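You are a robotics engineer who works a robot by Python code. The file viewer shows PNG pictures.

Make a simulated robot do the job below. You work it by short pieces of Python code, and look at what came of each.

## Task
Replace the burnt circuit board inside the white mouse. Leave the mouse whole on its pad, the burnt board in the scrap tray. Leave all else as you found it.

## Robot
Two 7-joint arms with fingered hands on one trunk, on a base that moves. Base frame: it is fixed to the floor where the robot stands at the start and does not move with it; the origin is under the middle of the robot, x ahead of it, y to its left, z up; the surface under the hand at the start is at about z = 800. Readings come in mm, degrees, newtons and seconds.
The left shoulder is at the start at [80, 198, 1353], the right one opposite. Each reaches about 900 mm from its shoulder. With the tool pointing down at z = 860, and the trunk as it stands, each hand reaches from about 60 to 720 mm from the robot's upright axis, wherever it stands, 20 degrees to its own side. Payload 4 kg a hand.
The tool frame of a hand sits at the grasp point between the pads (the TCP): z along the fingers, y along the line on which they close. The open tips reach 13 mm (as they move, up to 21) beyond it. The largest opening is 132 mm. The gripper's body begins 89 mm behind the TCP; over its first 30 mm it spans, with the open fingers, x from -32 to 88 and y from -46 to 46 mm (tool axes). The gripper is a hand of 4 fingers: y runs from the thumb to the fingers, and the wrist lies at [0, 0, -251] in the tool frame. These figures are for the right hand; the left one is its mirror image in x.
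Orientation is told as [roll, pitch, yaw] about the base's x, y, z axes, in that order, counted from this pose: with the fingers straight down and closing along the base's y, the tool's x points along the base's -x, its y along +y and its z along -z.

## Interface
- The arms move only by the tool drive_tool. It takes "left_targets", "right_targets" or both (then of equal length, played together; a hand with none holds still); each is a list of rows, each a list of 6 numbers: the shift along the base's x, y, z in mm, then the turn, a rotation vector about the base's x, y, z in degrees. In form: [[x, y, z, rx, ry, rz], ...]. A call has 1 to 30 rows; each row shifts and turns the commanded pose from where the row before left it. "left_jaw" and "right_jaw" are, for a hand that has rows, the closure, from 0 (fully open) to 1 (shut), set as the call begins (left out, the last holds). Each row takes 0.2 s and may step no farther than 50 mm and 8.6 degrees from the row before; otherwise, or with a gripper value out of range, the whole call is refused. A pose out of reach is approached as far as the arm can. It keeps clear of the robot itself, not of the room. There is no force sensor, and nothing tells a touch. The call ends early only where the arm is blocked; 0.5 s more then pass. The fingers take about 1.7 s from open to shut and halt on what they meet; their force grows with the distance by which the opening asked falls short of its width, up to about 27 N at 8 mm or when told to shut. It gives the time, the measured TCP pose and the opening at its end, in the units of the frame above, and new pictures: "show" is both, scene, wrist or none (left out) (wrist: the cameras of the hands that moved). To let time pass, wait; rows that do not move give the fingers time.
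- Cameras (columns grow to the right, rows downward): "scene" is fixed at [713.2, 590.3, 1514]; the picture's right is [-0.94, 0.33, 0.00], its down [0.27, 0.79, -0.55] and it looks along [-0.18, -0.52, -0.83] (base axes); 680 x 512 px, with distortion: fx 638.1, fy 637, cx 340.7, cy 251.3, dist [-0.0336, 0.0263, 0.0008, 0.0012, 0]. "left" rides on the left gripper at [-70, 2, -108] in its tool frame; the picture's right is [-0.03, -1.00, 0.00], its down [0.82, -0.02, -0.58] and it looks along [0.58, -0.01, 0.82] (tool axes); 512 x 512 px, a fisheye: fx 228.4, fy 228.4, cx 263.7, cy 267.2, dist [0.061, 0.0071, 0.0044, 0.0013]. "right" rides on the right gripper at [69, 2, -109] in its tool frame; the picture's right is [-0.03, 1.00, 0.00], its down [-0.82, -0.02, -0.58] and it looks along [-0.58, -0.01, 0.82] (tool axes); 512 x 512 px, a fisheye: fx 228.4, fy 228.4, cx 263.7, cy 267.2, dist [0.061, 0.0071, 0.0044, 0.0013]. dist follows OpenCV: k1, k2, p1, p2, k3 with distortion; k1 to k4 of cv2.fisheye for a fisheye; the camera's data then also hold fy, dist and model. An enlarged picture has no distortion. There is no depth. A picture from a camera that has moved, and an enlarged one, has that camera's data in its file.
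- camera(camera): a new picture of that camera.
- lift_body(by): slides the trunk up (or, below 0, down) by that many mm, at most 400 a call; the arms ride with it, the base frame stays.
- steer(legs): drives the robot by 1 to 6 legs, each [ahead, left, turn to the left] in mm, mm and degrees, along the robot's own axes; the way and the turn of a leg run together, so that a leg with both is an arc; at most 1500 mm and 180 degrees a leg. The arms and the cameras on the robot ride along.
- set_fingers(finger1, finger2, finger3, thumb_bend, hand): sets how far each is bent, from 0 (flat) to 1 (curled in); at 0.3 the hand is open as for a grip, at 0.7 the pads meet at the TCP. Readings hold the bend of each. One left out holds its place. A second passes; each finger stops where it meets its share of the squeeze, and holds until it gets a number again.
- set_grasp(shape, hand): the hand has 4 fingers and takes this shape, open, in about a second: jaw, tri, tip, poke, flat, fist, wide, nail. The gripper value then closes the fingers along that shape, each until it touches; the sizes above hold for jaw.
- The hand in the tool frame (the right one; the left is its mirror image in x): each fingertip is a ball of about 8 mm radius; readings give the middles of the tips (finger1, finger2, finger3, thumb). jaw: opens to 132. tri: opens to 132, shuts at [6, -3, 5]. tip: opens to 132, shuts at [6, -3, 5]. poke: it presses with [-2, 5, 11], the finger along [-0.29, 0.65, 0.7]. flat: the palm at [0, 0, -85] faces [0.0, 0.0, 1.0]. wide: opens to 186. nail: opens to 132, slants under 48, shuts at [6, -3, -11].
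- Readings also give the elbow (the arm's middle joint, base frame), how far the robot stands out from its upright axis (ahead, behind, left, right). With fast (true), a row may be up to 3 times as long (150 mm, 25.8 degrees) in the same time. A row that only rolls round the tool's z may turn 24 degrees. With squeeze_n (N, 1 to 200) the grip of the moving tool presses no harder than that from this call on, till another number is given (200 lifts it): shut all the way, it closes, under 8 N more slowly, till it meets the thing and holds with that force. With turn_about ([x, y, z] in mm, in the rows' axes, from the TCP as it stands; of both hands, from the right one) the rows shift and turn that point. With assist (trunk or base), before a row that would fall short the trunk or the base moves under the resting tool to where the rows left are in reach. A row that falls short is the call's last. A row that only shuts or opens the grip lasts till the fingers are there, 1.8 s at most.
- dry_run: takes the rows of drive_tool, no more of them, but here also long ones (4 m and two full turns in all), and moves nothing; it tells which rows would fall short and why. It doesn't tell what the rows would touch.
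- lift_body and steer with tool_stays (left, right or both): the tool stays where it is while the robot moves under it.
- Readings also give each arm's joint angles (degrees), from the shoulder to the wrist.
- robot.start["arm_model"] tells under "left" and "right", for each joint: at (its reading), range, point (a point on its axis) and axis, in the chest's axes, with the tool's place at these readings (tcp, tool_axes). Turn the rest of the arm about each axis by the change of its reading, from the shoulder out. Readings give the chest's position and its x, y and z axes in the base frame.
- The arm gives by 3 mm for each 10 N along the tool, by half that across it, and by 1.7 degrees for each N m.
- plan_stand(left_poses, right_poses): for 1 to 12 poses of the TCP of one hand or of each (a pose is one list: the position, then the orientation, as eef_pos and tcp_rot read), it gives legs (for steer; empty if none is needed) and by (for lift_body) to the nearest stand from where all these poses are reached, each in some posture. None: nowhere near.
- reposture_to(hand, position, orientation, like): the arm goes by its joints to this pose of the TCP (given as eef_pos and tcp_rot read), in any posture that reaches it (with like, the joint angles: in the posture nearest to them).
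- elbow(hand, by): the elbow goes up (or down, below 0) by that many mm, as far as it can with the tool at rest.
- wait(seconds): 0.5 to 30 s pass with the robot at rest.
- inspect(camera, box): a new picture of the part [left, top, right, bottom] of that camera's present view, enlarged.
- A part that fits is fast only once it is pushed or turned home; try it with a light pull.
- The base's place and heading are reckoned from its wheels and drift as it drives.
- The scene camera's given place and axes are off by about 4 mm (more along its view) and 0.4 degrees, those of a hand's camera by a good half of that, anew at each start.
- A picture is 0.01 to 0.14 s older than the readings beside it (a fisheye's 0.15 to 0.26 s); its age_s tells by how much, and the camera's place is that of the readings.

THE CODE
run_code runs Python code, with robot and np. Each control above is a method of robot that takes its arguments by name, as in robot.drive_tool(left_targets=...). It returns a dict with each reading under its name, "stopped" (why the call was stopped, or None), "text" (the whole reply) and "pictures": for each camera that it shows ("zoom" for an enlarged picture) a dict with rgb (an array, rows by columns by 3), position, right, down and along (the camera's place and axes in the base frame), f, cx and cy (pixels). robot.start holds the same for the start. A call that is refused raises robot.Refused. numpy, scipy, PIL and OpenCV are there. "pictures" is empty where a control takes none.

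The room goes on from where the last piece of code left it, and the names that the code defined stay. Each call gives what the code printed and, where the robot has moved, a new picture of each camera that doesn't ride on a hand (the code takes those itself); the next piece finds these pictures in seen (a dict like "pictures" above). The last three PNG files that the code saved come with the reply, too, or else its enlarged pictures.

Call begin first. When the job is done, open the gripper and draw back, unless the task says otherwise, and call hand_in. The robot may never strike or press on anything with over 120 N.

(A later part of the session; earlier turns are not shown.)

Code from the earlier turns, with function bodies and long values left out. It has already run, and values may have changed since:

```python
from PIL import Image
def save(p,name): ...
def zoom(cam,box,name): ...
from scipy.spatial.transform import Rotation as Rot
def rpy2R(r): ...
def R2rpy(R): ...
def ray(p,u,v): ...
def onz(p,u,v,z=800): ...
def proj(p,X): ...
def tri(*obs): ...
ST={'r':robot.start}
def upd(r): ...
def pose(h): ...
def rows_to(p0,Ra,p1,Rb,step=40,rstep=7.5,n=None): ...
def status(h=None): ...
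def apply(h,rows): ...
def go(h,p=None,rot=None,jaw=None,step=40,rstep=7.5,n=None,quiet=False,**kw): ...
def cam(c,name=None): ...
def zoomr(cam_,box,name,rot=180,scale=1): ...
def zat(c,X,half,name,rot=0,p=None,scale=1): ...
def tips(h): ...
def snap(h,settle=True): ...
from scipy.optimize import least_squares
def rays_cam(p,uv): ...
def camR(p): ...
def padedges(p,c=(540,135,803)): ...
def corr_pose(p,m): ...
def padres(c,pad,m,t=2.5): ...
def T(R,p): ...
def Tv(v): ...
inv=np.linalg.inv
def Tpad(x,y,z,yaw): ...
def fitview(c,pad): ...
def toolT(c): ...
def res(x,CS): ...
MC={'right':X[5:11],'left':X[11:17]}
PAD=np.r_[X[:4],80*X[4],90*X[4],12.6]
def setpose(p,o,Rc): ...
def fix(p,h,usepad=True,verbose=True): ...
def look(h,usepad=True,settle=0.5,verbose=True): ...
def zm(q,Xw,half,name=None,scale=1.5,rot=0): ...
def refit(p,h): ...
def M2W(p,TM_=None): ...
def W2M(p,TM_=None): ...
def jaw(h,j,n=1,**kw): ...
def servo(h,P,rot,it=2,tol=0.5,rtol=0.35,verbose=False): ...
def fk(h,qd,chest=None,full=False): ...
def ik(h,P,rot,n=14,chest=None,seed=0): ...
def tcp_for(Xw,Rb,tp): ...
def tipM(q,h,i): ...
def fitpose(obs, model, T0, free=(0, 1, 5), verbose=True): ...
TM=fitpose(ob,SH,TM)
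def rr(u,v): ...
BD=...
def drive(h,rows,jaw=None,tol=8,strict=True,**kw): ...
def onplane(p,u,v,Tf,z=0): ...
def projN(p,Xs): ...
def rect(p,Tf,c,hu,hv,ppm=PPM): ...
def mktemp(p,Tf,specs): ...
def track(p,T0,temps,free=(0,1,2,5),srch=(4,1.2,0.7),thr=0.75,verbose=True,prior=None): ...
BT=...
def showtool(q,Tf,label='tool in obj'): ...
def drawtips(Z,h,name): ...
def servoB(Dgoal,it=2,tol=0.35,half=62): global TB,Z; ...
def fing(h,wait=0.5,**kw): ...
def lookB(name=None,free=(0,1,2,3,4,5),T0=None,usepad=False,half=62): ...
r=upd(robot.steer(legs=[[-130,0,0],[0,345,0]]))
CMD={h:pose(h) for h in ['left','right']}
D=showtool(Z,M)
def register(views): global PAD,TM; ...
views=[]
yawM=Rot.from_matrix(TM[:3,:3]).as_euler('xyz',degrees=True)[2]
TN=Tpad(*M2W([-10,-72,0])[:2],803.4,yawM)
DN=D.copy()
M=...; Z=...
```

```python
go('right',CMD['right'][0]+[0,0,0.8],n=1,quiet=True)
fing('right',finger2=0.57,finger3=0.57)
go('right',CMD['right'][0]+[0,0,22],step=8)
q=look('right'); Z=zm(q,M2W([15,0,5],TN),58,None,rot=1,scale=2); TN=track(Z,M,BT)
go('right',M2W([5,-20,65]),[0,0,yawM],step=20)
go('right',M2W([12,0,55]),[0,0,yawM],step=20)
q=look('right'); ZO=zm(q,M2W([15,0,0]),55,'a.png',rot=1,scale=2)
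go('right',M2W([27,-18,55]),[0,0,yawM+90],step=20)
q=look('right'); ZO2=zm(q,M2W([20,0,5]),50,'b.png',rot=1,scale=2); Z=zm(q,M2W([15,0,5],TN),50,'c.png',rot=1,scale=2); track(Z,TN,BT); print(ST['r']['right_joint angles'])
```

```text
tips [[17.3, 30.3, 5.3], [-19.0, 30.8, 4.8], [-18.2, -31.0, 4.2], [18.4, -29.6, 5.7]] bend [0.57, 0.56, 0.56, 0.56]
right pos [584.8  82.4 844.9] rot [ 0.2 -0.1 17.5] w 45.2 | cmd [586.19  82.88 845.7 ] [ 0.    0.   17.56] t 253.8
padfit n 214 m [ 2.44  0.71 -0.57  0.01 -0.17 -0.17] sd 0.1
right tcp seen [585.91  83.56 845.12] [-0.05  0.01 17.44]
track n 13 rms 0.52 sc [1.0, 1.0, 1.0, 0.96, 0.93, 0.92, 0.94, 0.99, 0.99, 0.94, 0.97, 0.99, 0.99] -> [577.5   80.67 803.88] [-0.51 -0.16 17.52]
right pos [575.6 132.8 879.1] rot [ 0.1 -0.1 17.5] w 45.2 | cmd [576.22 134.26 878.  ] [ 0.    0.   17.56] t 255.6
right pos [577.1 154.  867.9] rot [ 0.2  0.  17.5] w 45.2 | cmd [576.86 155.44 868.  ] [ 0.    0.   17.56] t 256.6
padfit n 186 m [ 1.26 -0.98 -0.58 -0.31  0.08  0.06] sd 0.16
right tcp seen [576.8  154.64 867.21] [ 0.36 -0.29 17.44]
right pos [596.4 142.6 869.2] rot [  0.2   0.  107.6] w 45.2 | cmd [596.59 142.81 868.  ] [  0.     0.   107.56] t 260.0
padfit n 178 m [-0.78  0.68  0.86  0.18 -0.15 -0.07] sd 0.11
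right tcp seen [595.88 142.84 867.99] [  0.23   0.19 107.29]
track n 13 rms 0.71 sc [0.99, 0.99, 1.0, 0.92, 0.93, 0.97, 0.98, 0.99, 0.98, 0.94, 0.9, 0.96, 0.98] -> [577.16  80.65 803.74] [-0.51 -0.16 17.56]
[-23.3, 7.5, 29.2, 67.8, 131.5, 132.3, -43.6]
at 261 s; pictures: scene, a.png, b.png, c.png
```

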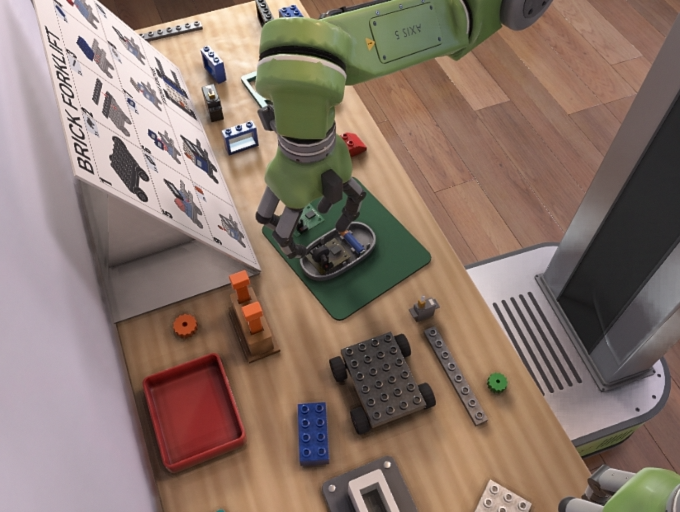

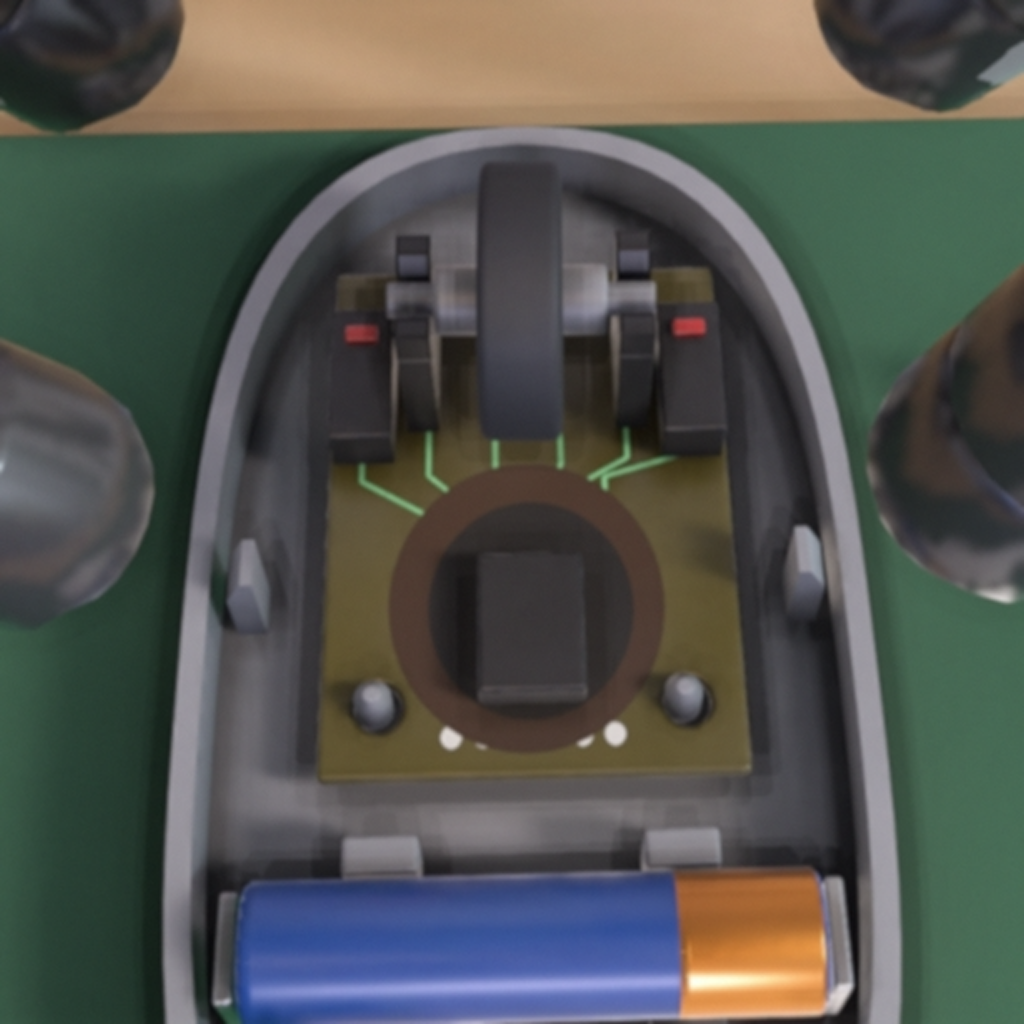

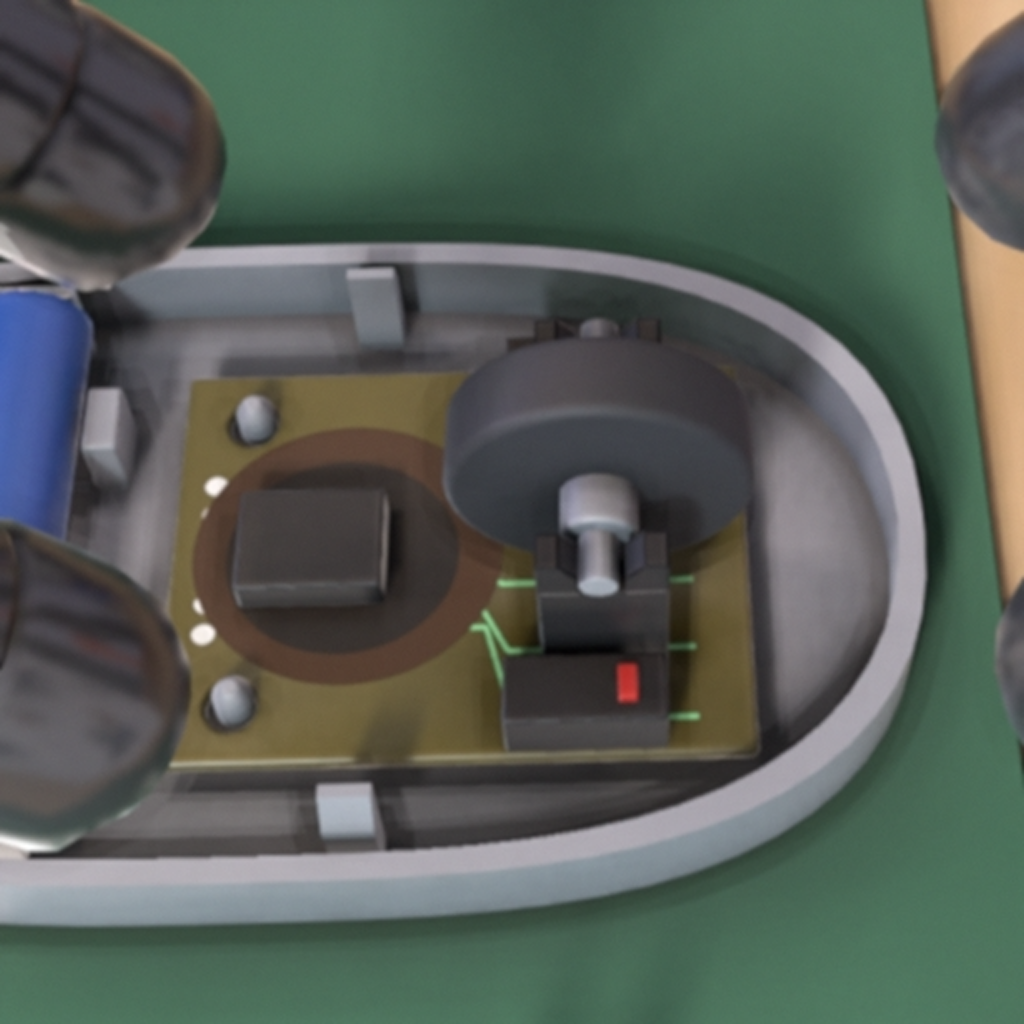

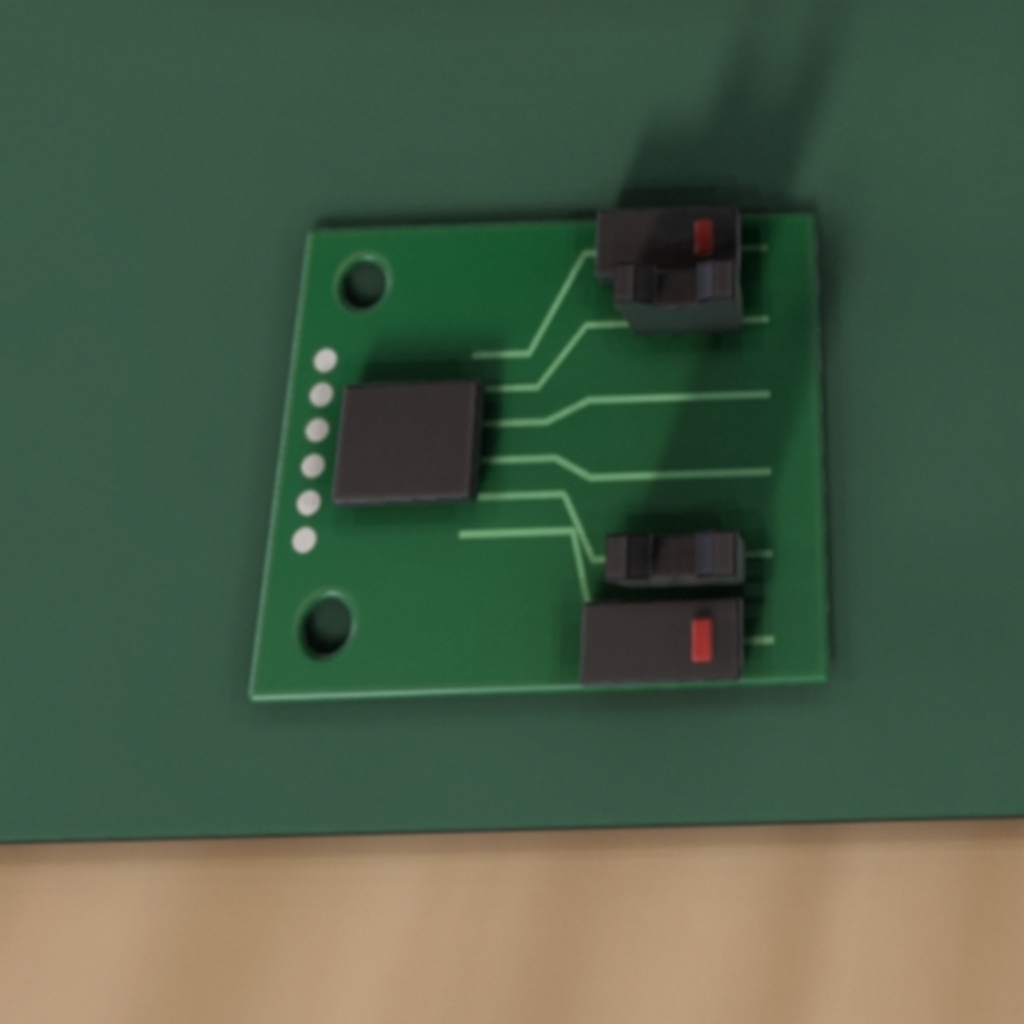

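```python
ob=[(ZO,'RL',319,777),(ZO,'RR',750,768),(ZO,'FL',337,274),(ZO,'FR',711,267),(ZO,'redL',361,333),(ZO,'redR',689,326),(ZO,'padL',451,738),(ZO,'padR',615,733)]
ob2=[(ZO2,'RL',191,381),(ZO2,'FR',758,750),(ZO2,'redR',627,682),(ZO2,'padL',217,486),(ZO2,'padR',203,634)]
TO=fitpose(ob+ob2,BD,TM@Tv([0,0,-3.5,0,0,0]),free=(0,1,2,5)); print('in M',W2M(TO[:3,3]))
TO1=fitpose(ob,BD,TO,free=(0,1,2,5))
for n,a,b in [('axR',(655,295),(598,581)),('postL',(373,688),(255,402)),('postR',(686,680),(232,683))]:
    X_,e=tri((ZO,*a),(ZO2,*b)); print(n,W2M(X_,TO),e)
print('wheel sides',onplane(ZO,479,300,TO,27),onplane(ZO,562,300,TO,27),'axle ends',onplane(ZO,387,299,TO,16),onplane(ZO,655,295,TO,16))
print('wheel dia',onplane(ZO2,443,465,TO,16),onplane(ZO2,755,460,TO,16))
TN=Tpad(577.35,80.66,803.85,17.54)
yO=Rot.from_matrix(TO[:3,:3]).as_euler('xyz',degrees=True)[2]
GW=[27,-18,21]
go('right',M2W([27,-18,36],TO),[0,0,yO+90],step=10)
q=servo('right',M2W([27,-18,36],TO),[0,0,yO+90],it=1)
go('right',CMD['right'][0]+[0,0,-15],step=6)
q=servo('right',M2W(GW,TO),[0,0,yO+90],it=2,tol=0.45)
Z=zm(q,M2W([27,0,12],TO),62,None,rot=1,scale=2); drawtips(Z,'right','a.png'); showtool(Z,TO);
```

```text
fit [565.43 150.46 810.11] [ 0.    0.   17.32] res [-2.6 -2.3 -0.3 -4.4  1.4  2.4 -2.2  0.4 -0.8 -0.2 -1.1 -1.2 -0.6 -1.6 -0.5 -0.7  1.  -1.7 -3.9  0.4  0.6  1.9 -2.8  3.  -2.7  2.6]
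in M [-0.4  -1.3  -2.89]
fit [565.13 150.3  810.69] [ 0.    0.   17.26] res [-2.9 -0.5  1.3 -2.2  1.8  2.2 -0.5  0.5 -0.4 -0.2  0.5 -1.  -0.2  0.2  0.5  1.2]
axR [ 26.51 -11.12  16.25] [0.28, 0.28]
postL [-2.37 13.14  3.13] [0.21, 0.21]
postR [ -2.35 -12.54   3.21] [0.27, 0.27]
wheel sides [20.06  3.34 27.  ] [19.88 -3.22 27.  ] axle ends [26.67 11.59 16.  ] [ 26.42 -11.32  16.  ]
wheel dia [15.   -0.61 16.  ] [38.88 -0.87 16.  ]
right pos [596.6 141.1 845. ] rot [  0.4   0.  107.2] w 45.2 | cmd [596.56 141.31 846.11] [  0.     0.   107.32] t 261.6
 servo err [ 0.09 -1.01  0.65] [ 0.26 -0.1   0.06]
 servo err [0.11 0.13 0.26] [-0.14 -0.    0.05]
right pos [596.2 140.3 831.6] rot [  0.2  -0.3 107.3] w 45.2 | cmd [596.65 140.3  831.75] [ -0.17  -0.22 107.37] t 264.1
 servo err [ 0.7   0.6  -0.33] [-0.24  0.07  0.06]
 servo err [ 0.6  -0.66  0.45] [-0.19  0.01  0.04]
 servo err [-0.68 -0.31 -0.11] [ 0.32 -0.29  0.06]
tool in obj [ 27.74 -17.91  21.11] [ 0.37  0.22 89.94]
at 266 s; pictures: scene, a.png
```

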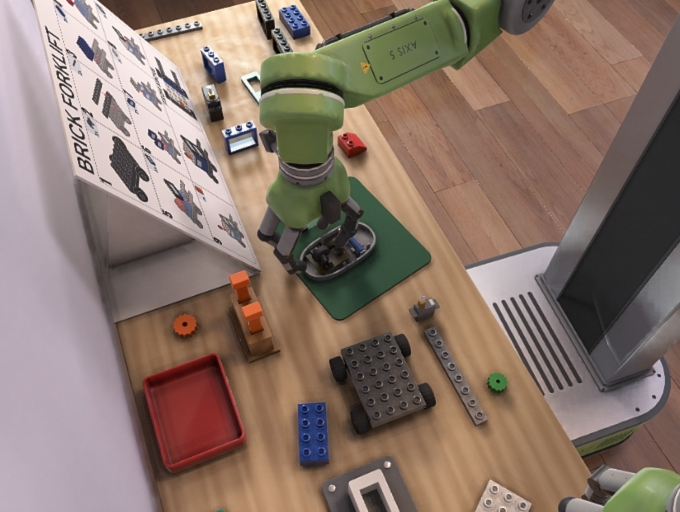

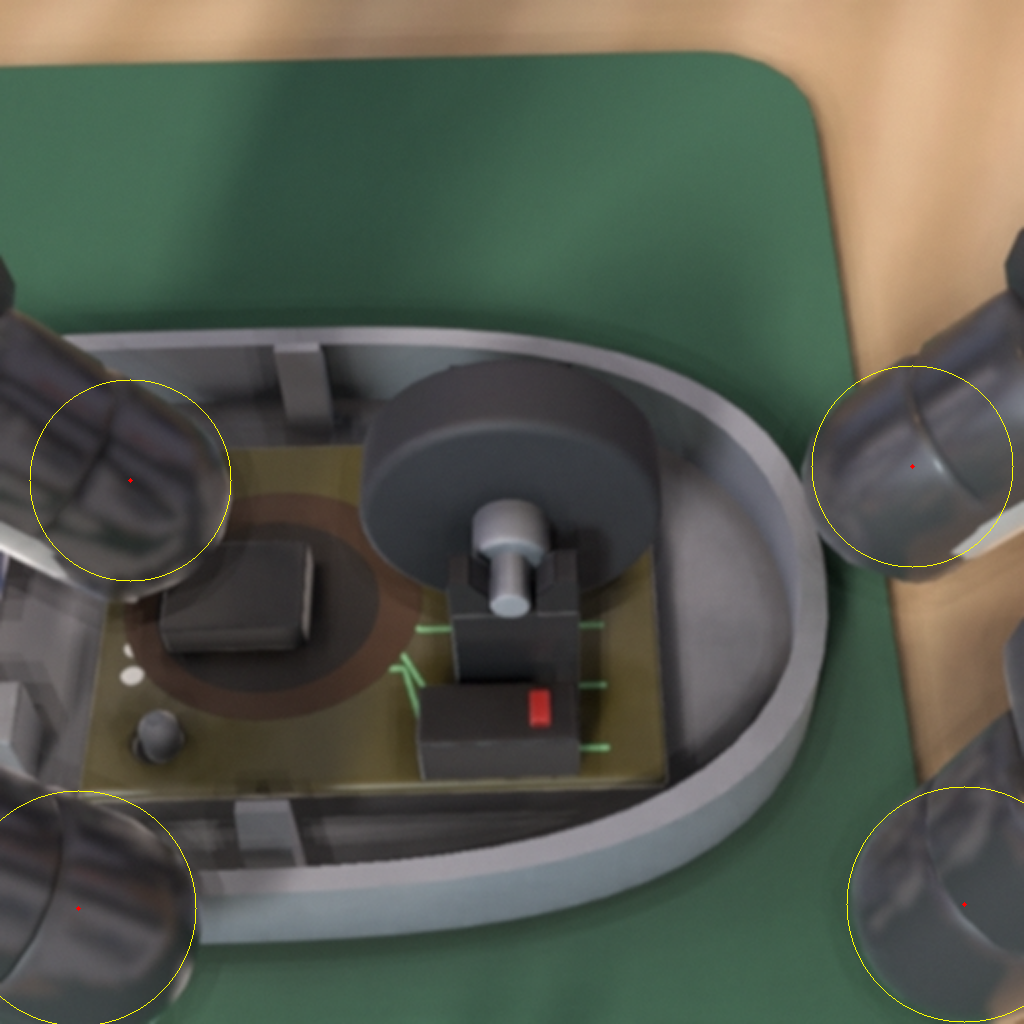

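```python
ZW0=Z
fing('right',finger2=0.61,finger3=0.61)
fing('right',finger2=0.75,finger3=0.75,wait=1)
q=look('right'); ZW1=zm(q,M2W([27,0,12],TO),62,'a.png',rot=1,scale=2); showtool(ZW1,TO)
go('right',CMD['right'][0]+[0,0,4],n=4)
q=look('right'); Z=zm(q,M2W([27,0,12],TO),62,'b.png',rot=1,scale=2); showtool(Z,TO);
```

```text
tips [[17.3, 30.3, 5.3], [-18.0, 23.1, 4.8], [-18.0, -23.1, 5.2], [18.4, -29.6, 5.7]] bend [0.57, 0.61, 0.61, 0.56]
tips [[17.3, 30.3, 5.3], [-18.1, 17.7, 4.1], [-18.2, -16.3, 3.5], [18.4, -29.6, 5.7]] bend [0.57, 0.65, 0.65, 0.56]
padfit n 152 m [-1.29  0.44  0.83  0.09 -0.17 -0.07] sd 0.07
right tcp seen [597.23 141.65 831.23] [  0.37   0.21 107.26]
tool in obj [ 27.74 -17.87  21.12] [ 0.37  0.21 89.94]
right pos [597.2 138.1 836.2] rot [  0.5   0.  107.1] w 45.2 | cmd [597.95 140.23 835.88] [  0.04   0.18 107.48] t 271.3
padfit n 151 m [-0.3   0.5  -0.97  0.09 -0.04  0.11] sd 0.08
right tcp seen [597.75 139.89 834.94] [  0.46   0.22 107.22]
tool in obj [ 27.71 -19.71  24.83] [ 0.46  0.22 89.9 ]
at 272 s; pictures: scene, a.png, b.png
```

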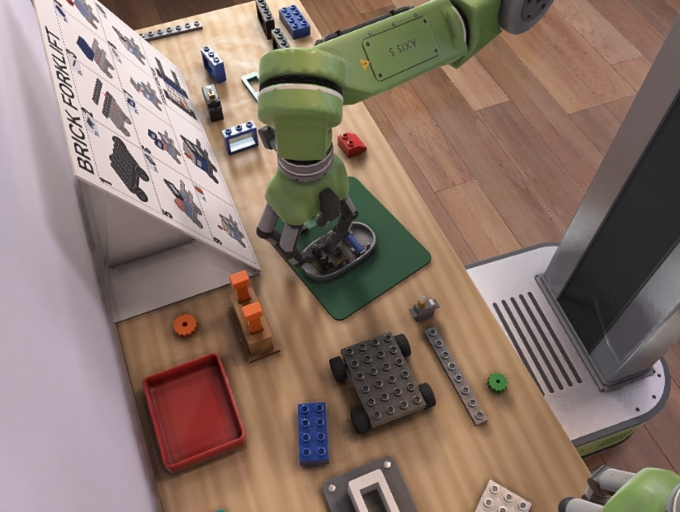

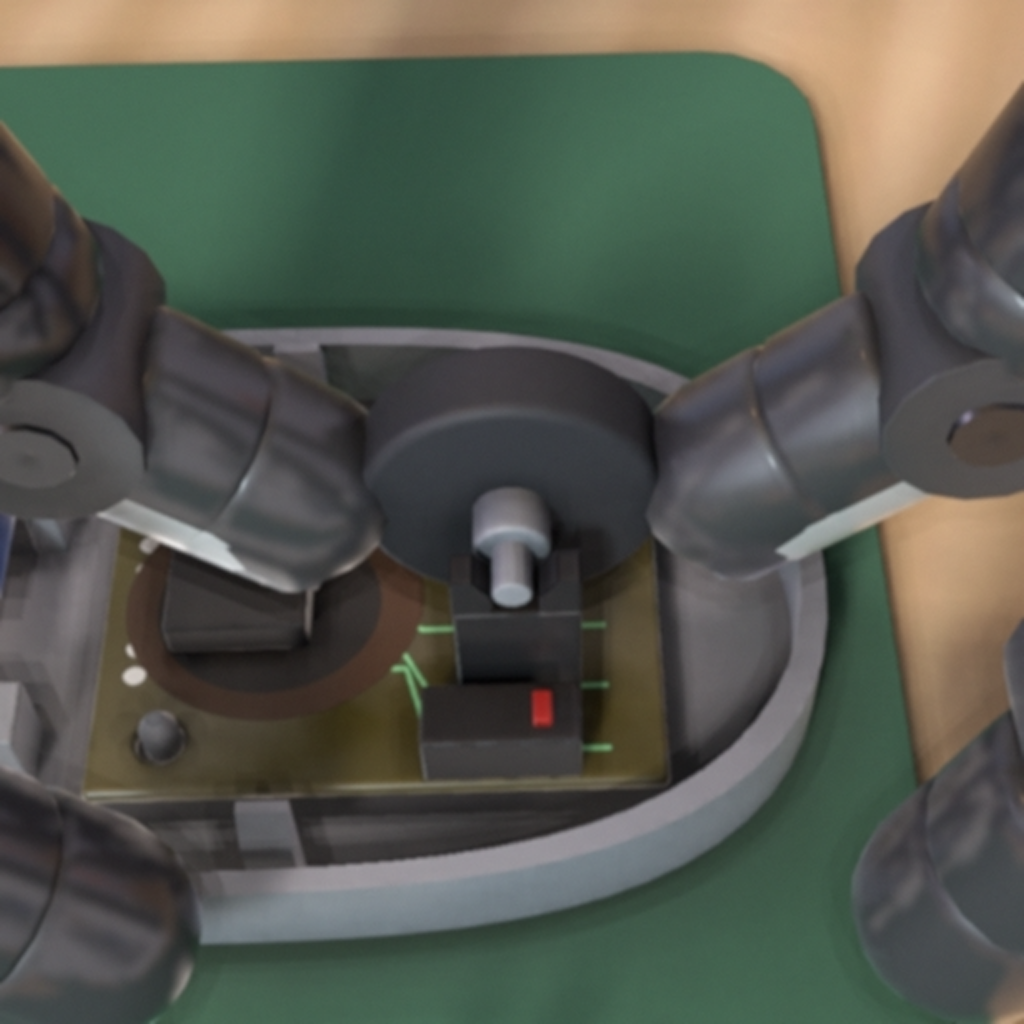

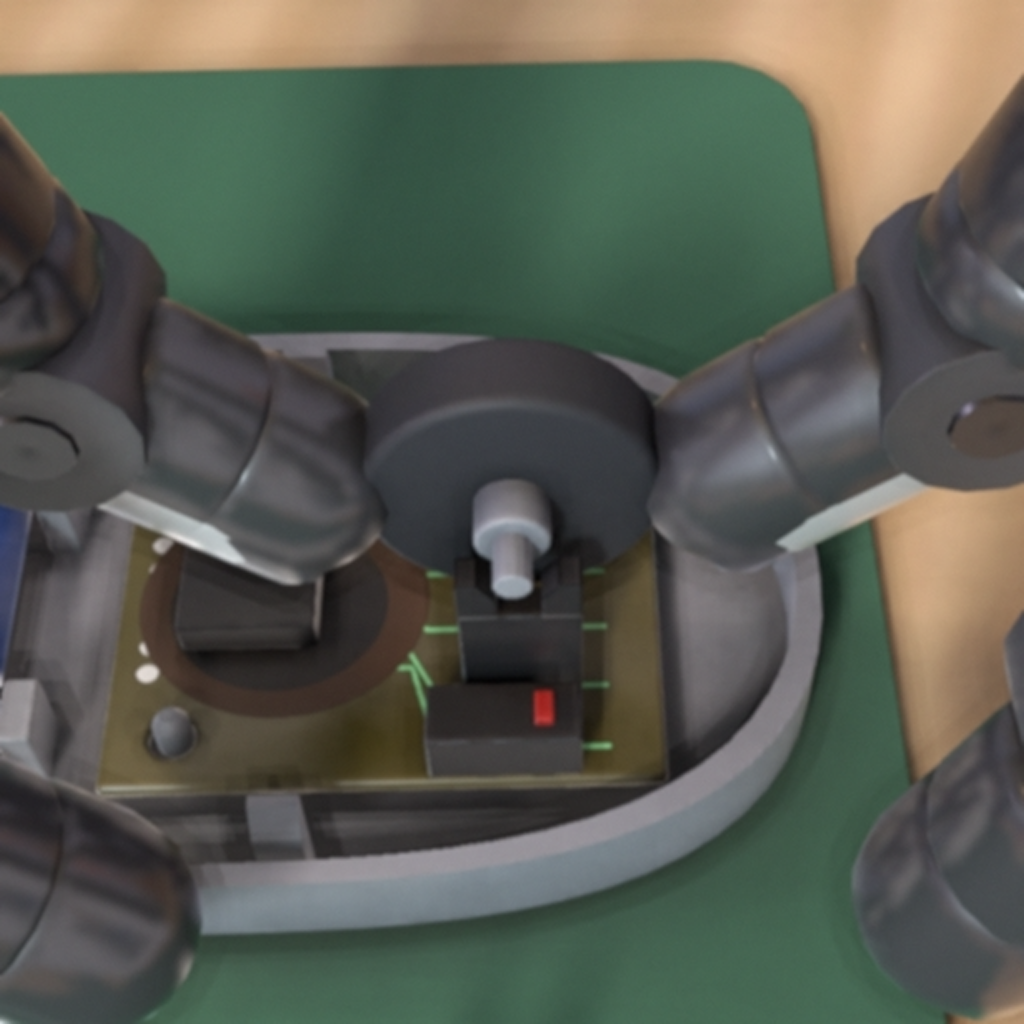

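```python
obw=[(ZW1,'redR',542,707),(ZW1,'FR',669,781),(ZW1,'RR',84,796),(ZW1,'padR',134,676)]
TOw=fitpose(obw,BD,TO,free=(0,1,5)); DW=showtool(ZW1,TOw)
go('right',CMD['right'][0]+[0,0,24],step=8)
yN=17.54
go('right',M2W([27.7,-17.9,52],TN),[0,0,yN+90],step=15)
go('right',M2W([27.7,-17.9,30],TN),[0,0,yN+90],step=8)
def lookN(name=None,half=62):
    q=look('right',verbose=False); Z=zm(q,M2W([22,0,10],TN),half,name,rot=1,scale=2); M=track(Z,TN,BT,free=(0,1,5),srch=(2,0.8),thr=0.88); D=showtool(Z,M); showtool(Z,TN,'by pad'); return Z,M,D
Z,M,D=lookN('a.png')
```

```text
fit [565.93 150.46 810.11] [ 0.    0.   17.23] res [ 2.2  2.3 -1.6 -2.  -0.6 -1.7 -0.   1.4]
tool in obj [ 27.29 -17.69  21.12] [ 0.37  0.21 90.02]
right pos [596.9 140.  860.2] rot [  0.4   0.  107.1] w 45.2 | cmd [597.95 140.23 859.88] [  0.04   0.18 107.48] t 272.8
right pos [608.4  70.1 856.9] rot [  0.2   0.2 107.4] w 45.2 | cmd [609.16  71.94 855.85] [  0.     0.   107.54] t 274.3
right pos [607.7  69.4 833.5] rot [  0.1   0.  107.4] w 45.2 | cmd [609.16  71.94 833.85] [  0.     0.   107.54] t 275.5
track n 8 rms 1.08 sc [0.98, 0.98, 0.99, 0.34, 0.82, 0.81, 0.92, 0.91, 0.96, 0.25, 0.44, 0.93, 0.94] -> [576.72  80.44 803.85] [ 0.    0.   17.57]
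tool in obj [ 27.07 -19.59  31.  ] [-0.04 -0.11 89.81]
by pad [ 26.41 -19.6   31.  ] [-0.04 -0.11 89.84]
at 276 s; pictures: scene, a.png
```

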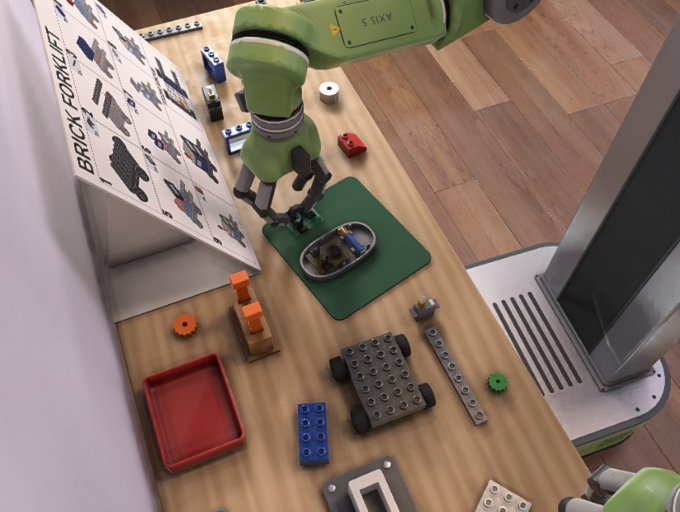

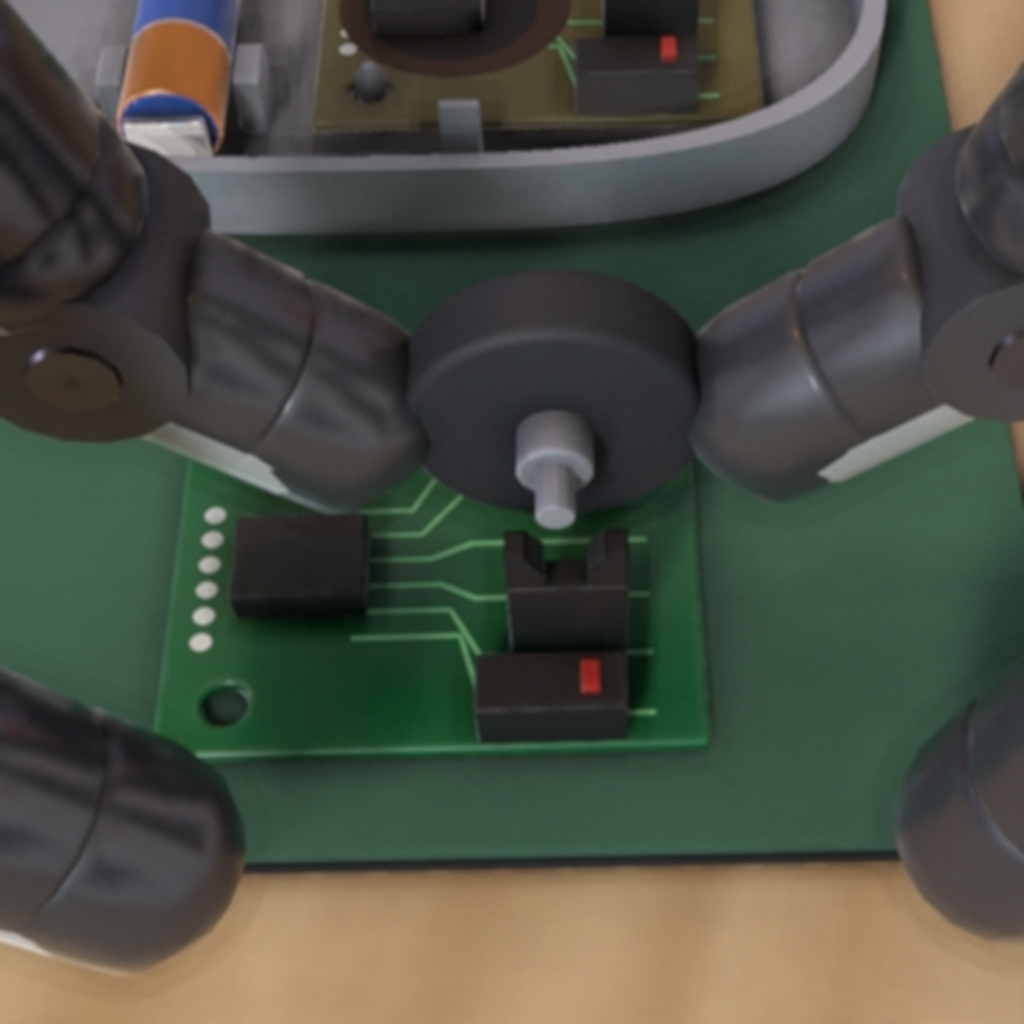

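```python
def stepN(goal,it=3,tol=0.3,gain=0.8):
    global Z,M,D
    for i in range(it):
        e=M[:3,:3]@(np.array(goal)-D[:3,3])
        if i>0 and np.abs((np.array(goal)-D[:3,3])[:2]).max()<tol: break
        go('right',CMD['right'][0]+e*(1 if i==0 else gain),n=2,quiet=True)
        q=look('right',verbose=False); Z=zm(q,M2W([22,0,10],TN),62,'a.png',rot=1,scale=2); M=track(Z,M,BT,free=(0,1,5),srch=(2,0.8),thr=0.88,verbose=False); D=showtool(Z,M)
stepN([27.7,-17.7,27.5])
stepN([27.7,-17.7,25.0],it=4)
print(M[:3,3])
```

```text
tool in obj [ 28.41 -16.57  26.85] [ 0.03 -0.07 89.77]
tool in obj [ 27.76 -17.3   26.7 ] [-0.02  0.   89.86]
tool in obj [ 27.95 -18.08  28.14] [ 0.05 -0.15 89.9 ]
tool in obj [ 26.93 -17.04  24.44] [-0.03 -0.14 89.79]
tool in obj [ 27.59 -17.93  25.42] [ 0.09 -0.12 89.86]
[577.01  80.47 803.85]
at 282 s; pictures: scene, a.png
```

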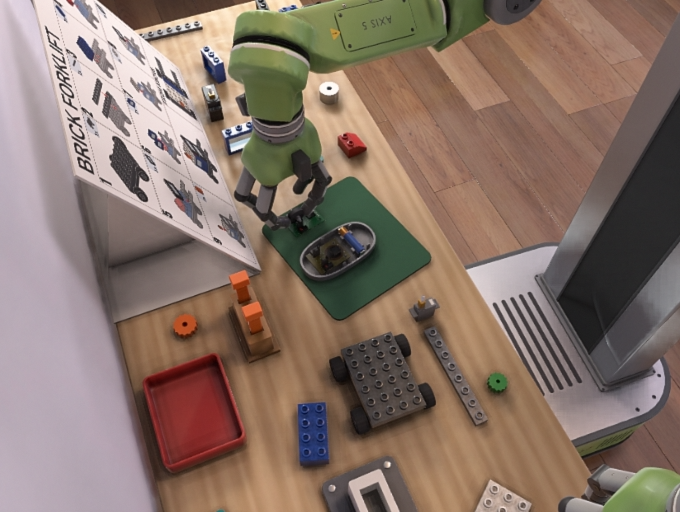

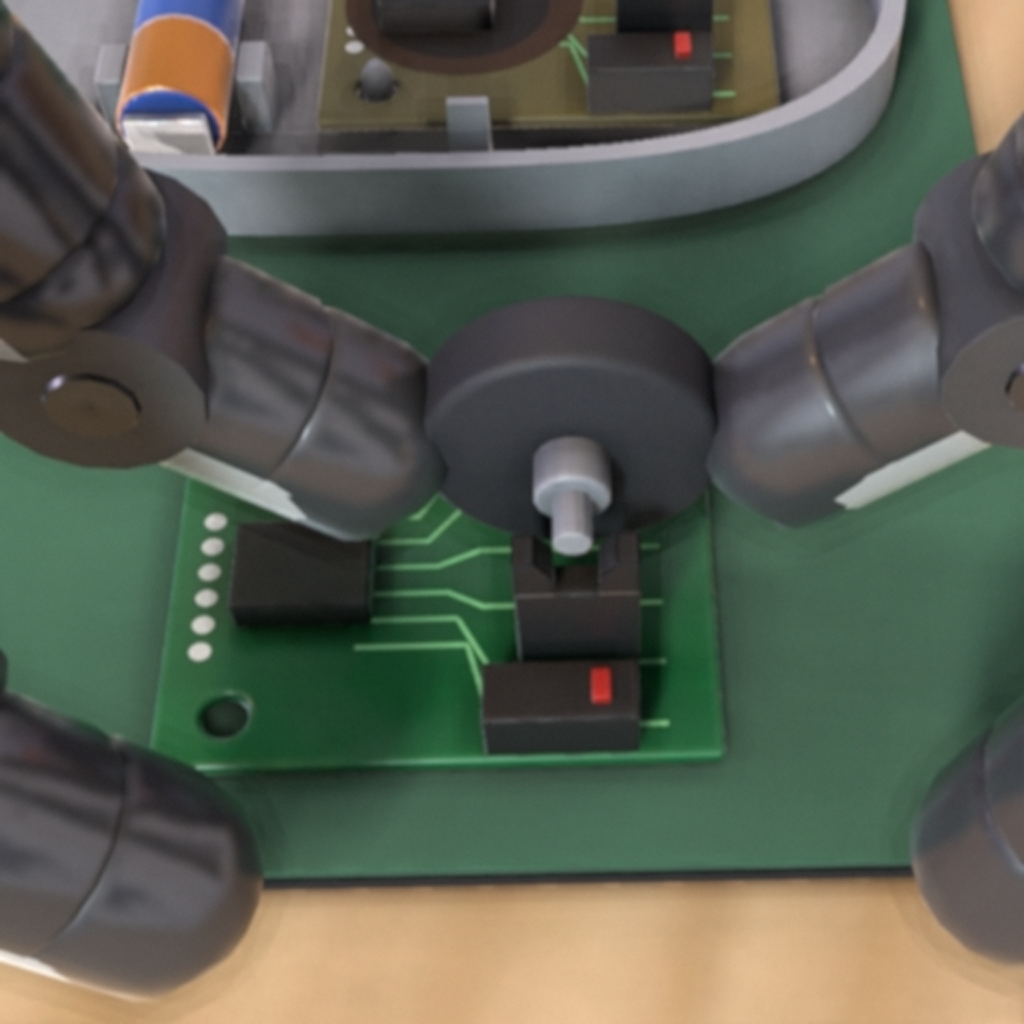

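```python
stepN([27.75,-17.75,22.8],it=1)
Image.fromarray(Z['rgb'][280:780,330:830]).resize((750,750)).save('b.png')
stepN([27.75,-17.75,20.4],it=1)
print(M[:3,3],ST['r']['right_fingertips'])
```

```text
tool in obj [ 27.6  -17.49  23.23] [-0.06 -0.15 89.78]
tool in obj [ 27.66 -17.02  20.56] [-0.14 -0.18 89.9 ]
[577.71  80.84 803.85] [[17.3, 30.3, 5.3], [-18.1, 17.7, 4.1], [-18.2, -16.3, 3.5], [18.4, -29.6, 5.7]]
at 285 s; pictures: scene, b.png, a.png
```

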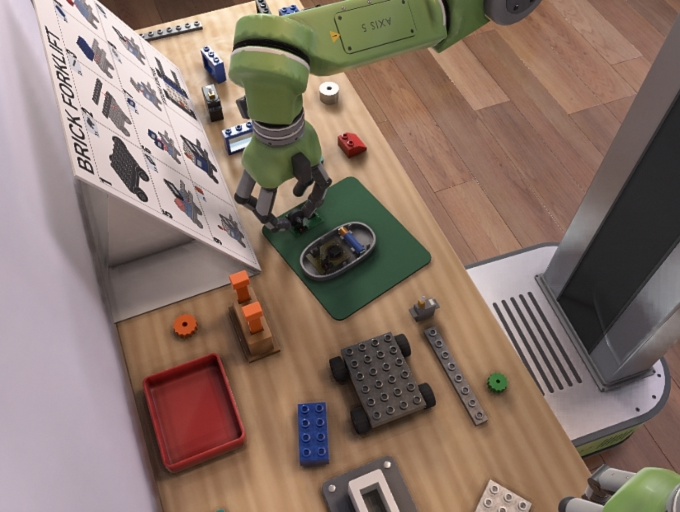

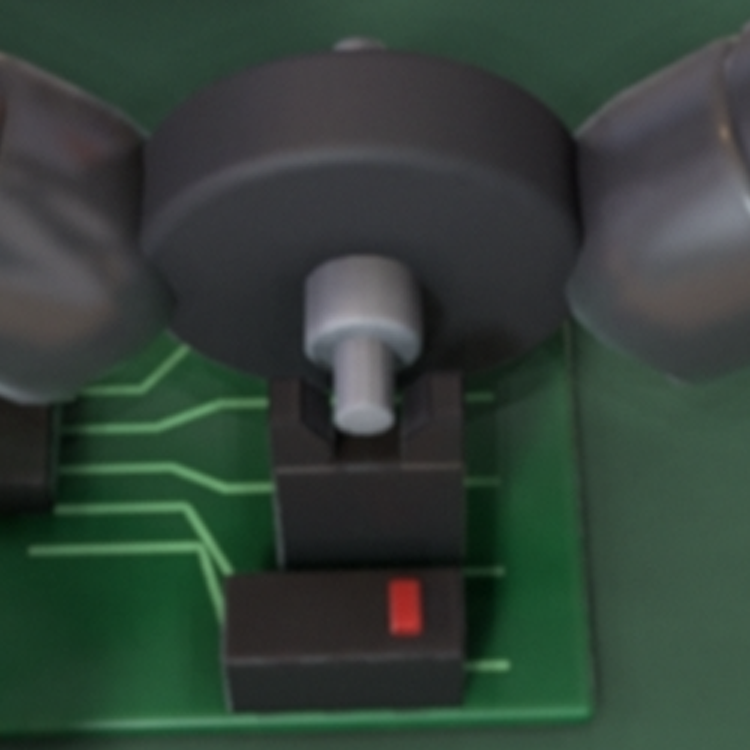

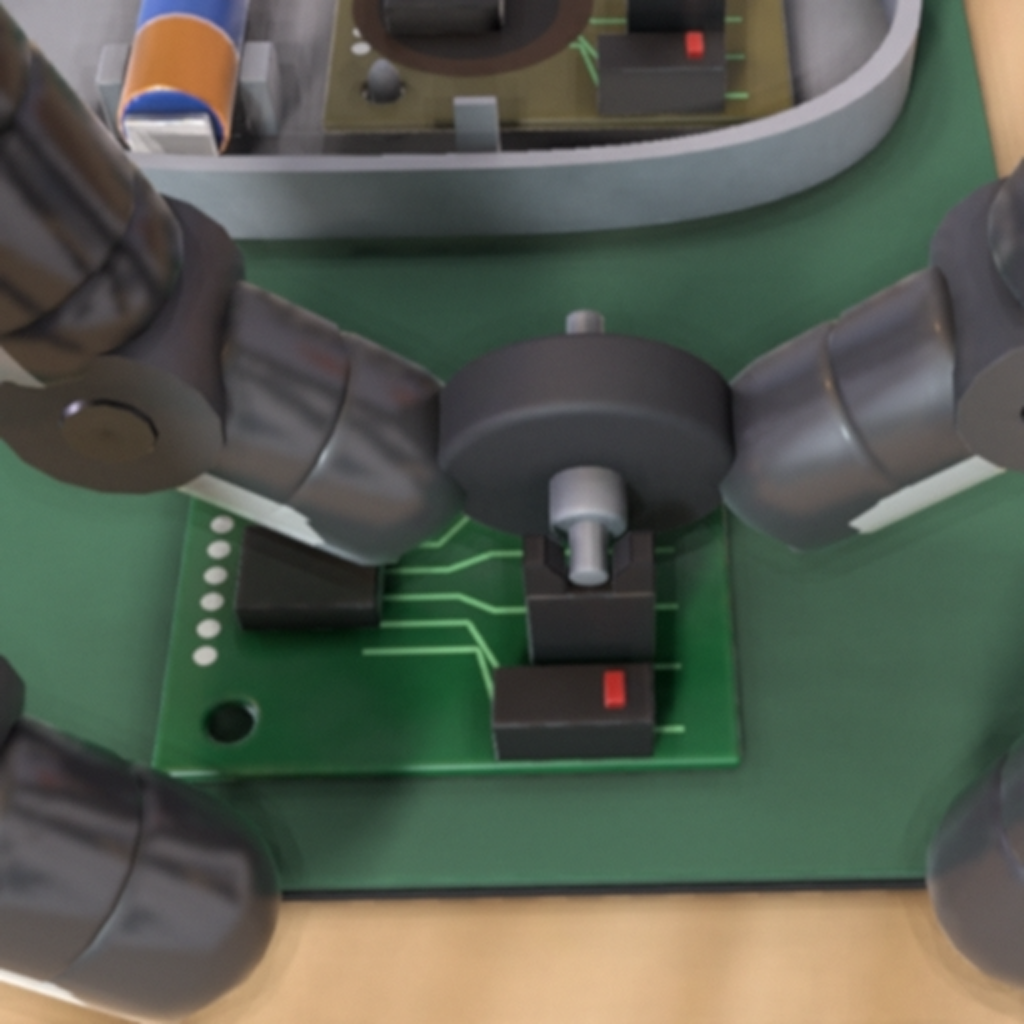

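```python
stepN([27.7,-18.3,20.4],it=1)
Image.fromarray(Z['rgb'][280:780,330:830]).resize((750,750)).save('b.png')
print(M[:3,3],ST['r']['right_fingertips'])
zoom('scene',[275,190,345,245],'c.png');
```

```text
tool in obj [ 27.84 -18.16  21.47] [-0.06 -0.22 90.02]
[577.25  80.8  803.85] [[17.3, 30.3, 5.3], [-18.1, 17.7, 4.1], [-18.2, -16.3, 3.5], [18.4, -29.6, 5.7]]
at 286 s; pictures: scene, a.png, b.png, c.png
```

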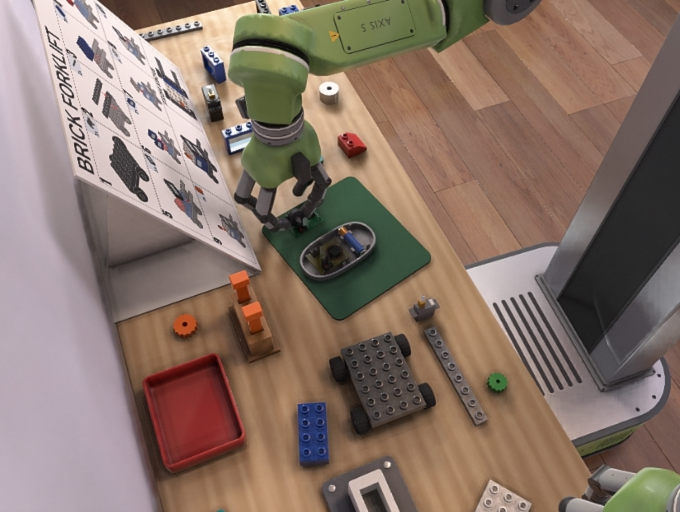

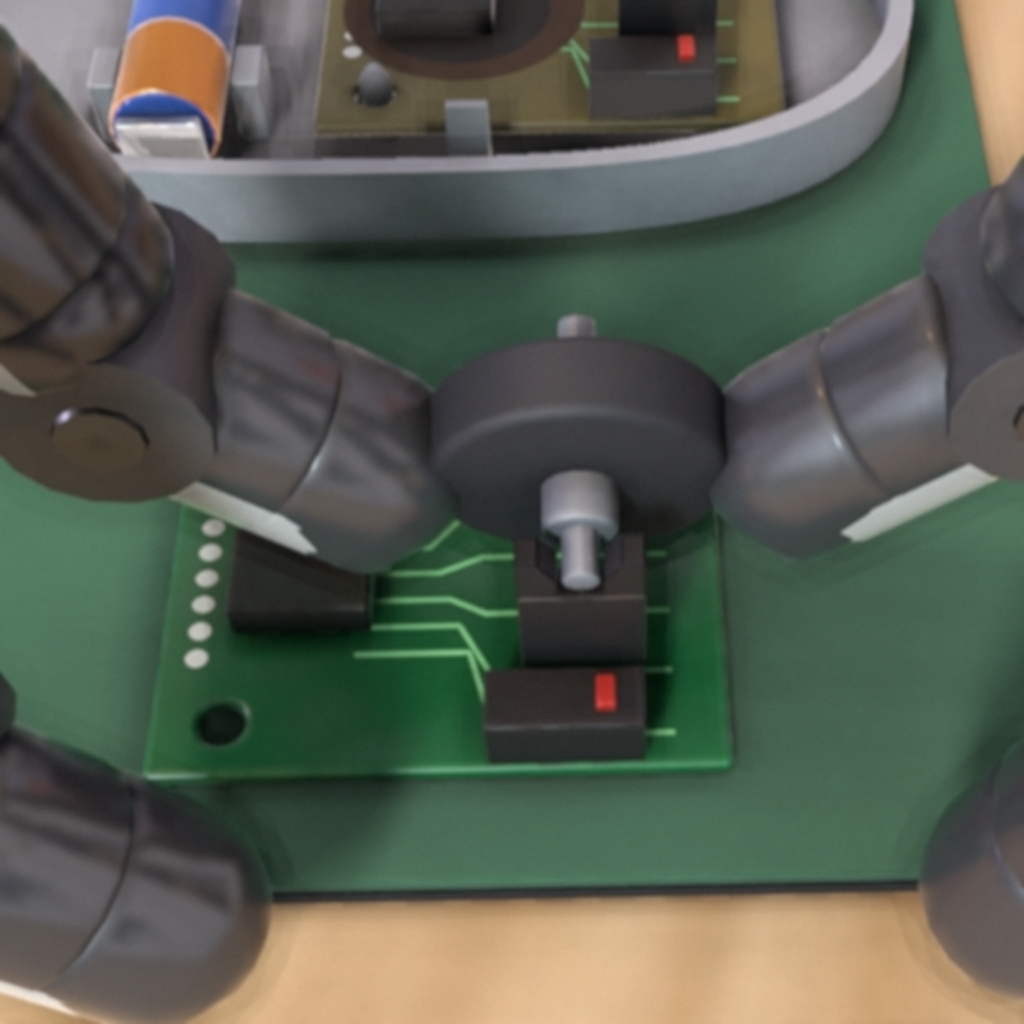

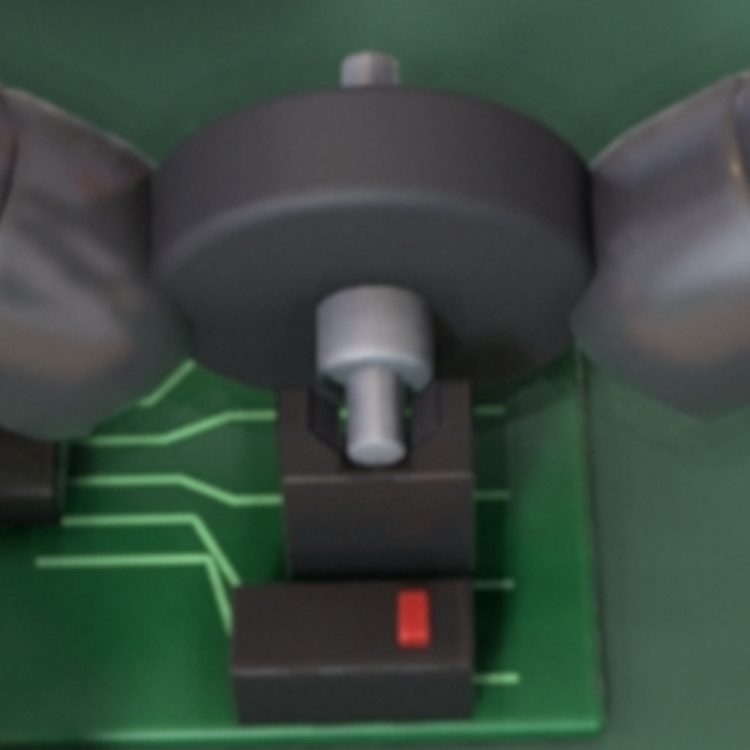

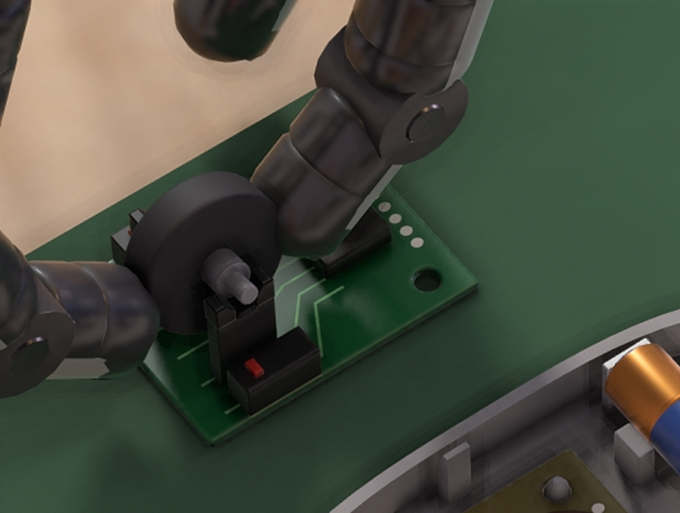

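```python
def szoom(box,name=None):
    p=robot.inspect(camera='scene',box=box)['pictures']['zoom']
    if name: save(p,name)
    return p
SZn=szoom([275,190,345,245])
def scal(p,obs):
    Rc=camR(p)
    def mk(x): return setpose(p,p['position']+Rc@x,Rc)
    s=least_squares(lambda x:np.r_[np.concatenate([proj(mk(x),X_)-[u,v] for X_,u,v in obs]),x[2]/8],np.zeros(3)); print('scene shift',s.x,s.fun.round(1)); return s.x
SSH=scal(SZn,[(M2W(BD[n],M),u,v) for n,u,v in [('FL',213,441),('RL',477,285),('hL',427,279),('redL',254,368),('padL',417,242)]]+[(M2W([-3,12.97,3.2],TO)*0+M2W([-2.4,13.1,3.2],TO),556,480)][:0])
def sfix(p): return setpose(p,p['position']+camR(p)@SSH,camR(p))
SZf=sfix(SZn)
# model: wheel centre c, axis a ; ends at +-11.5
def fitwheel(near_r,far_s,extra=None):
    def f(x):
        c=x[:3]; a=np.array([x[3],1,x[4]]); a/=np.linalg.norm(a)
        r=np.r_[proj(Z,M2W(c-11.5*a,M))-near_r,proj(SZf,M2W(c+11.5*a,M))-far_s]
        for p,s_,uv in (extra or []): r=np.r_[r,proj(p,M2W(c+s_*a,M))-uv]
        return r
    s=least_squares(f,[27,0,17,0,0.1]); print('centre',s.x[:3],'yaw',np.degrees(s.x[3]),'tilt',np.degrees(np.arctan(s.x[4])),s.fun.round(1)); return s.x
fitwheel([581,578],[250,296],[(Z,-7.5,[580,524]),(SZf,7.5,[234,277]),(Z,11.5,[577,327])])
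```

```text
scene shift [0.94 5.31 8.22] [-1.1 -1.3 -0.1 -1.7  0.6  1.4 -0.2 -0.8  0.9  2.5  1. ]
centre [27.03  0.67 18.26] yaw -0.39147982730207476 tilt 6.911995842080984 [-0.1 -3.8 -1.5 -0.9 -0.1  4.2 -1.3  2.2 -1.5 -0.9]
at 286 s; pictures: 543_zoom.png
```

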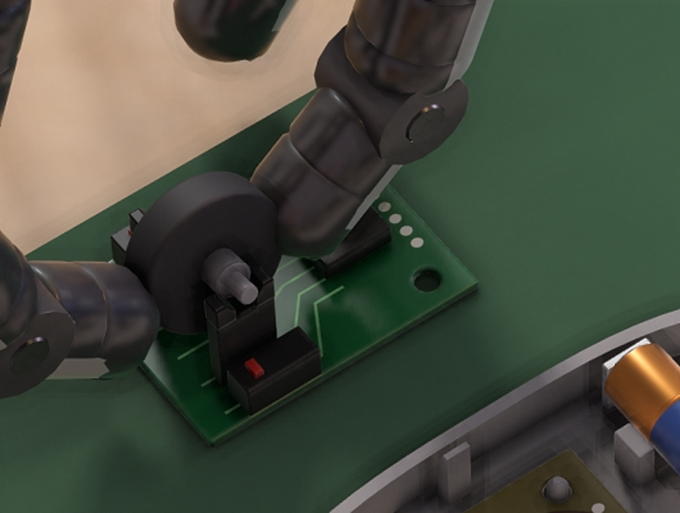

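```python
stepN([27.8,-19.1,21.3],it=2,tol=0.35)
szoom([275,190,345,245],'b.png')
stepN([27.8,-18.95,19.6],it=1)
print(M[:3,3],ST['r']['right_fingertips'])
szoom([275,190,345,245],'c.png');
```

```text
tool in obj [ 27.78 -18.36  21.65] [-0.04 -0.12 89.88]
tool in obj [ 27.77 -18.29  21.55] [-0.05 -0.11 89.97]
tool in obj [ 28.   -17.62  19.08] [-0.11 -0.33 90.06]
[578.64  79.33 803.85] [[17.3, 30.3, 5.3], [-18.1, 17.7, 4.1], [-18.4, -17.0, 3.5], [18.4, -29.6, 5.7]]
at 289 s; pictures: scene, b.png, a.png, c.png
```

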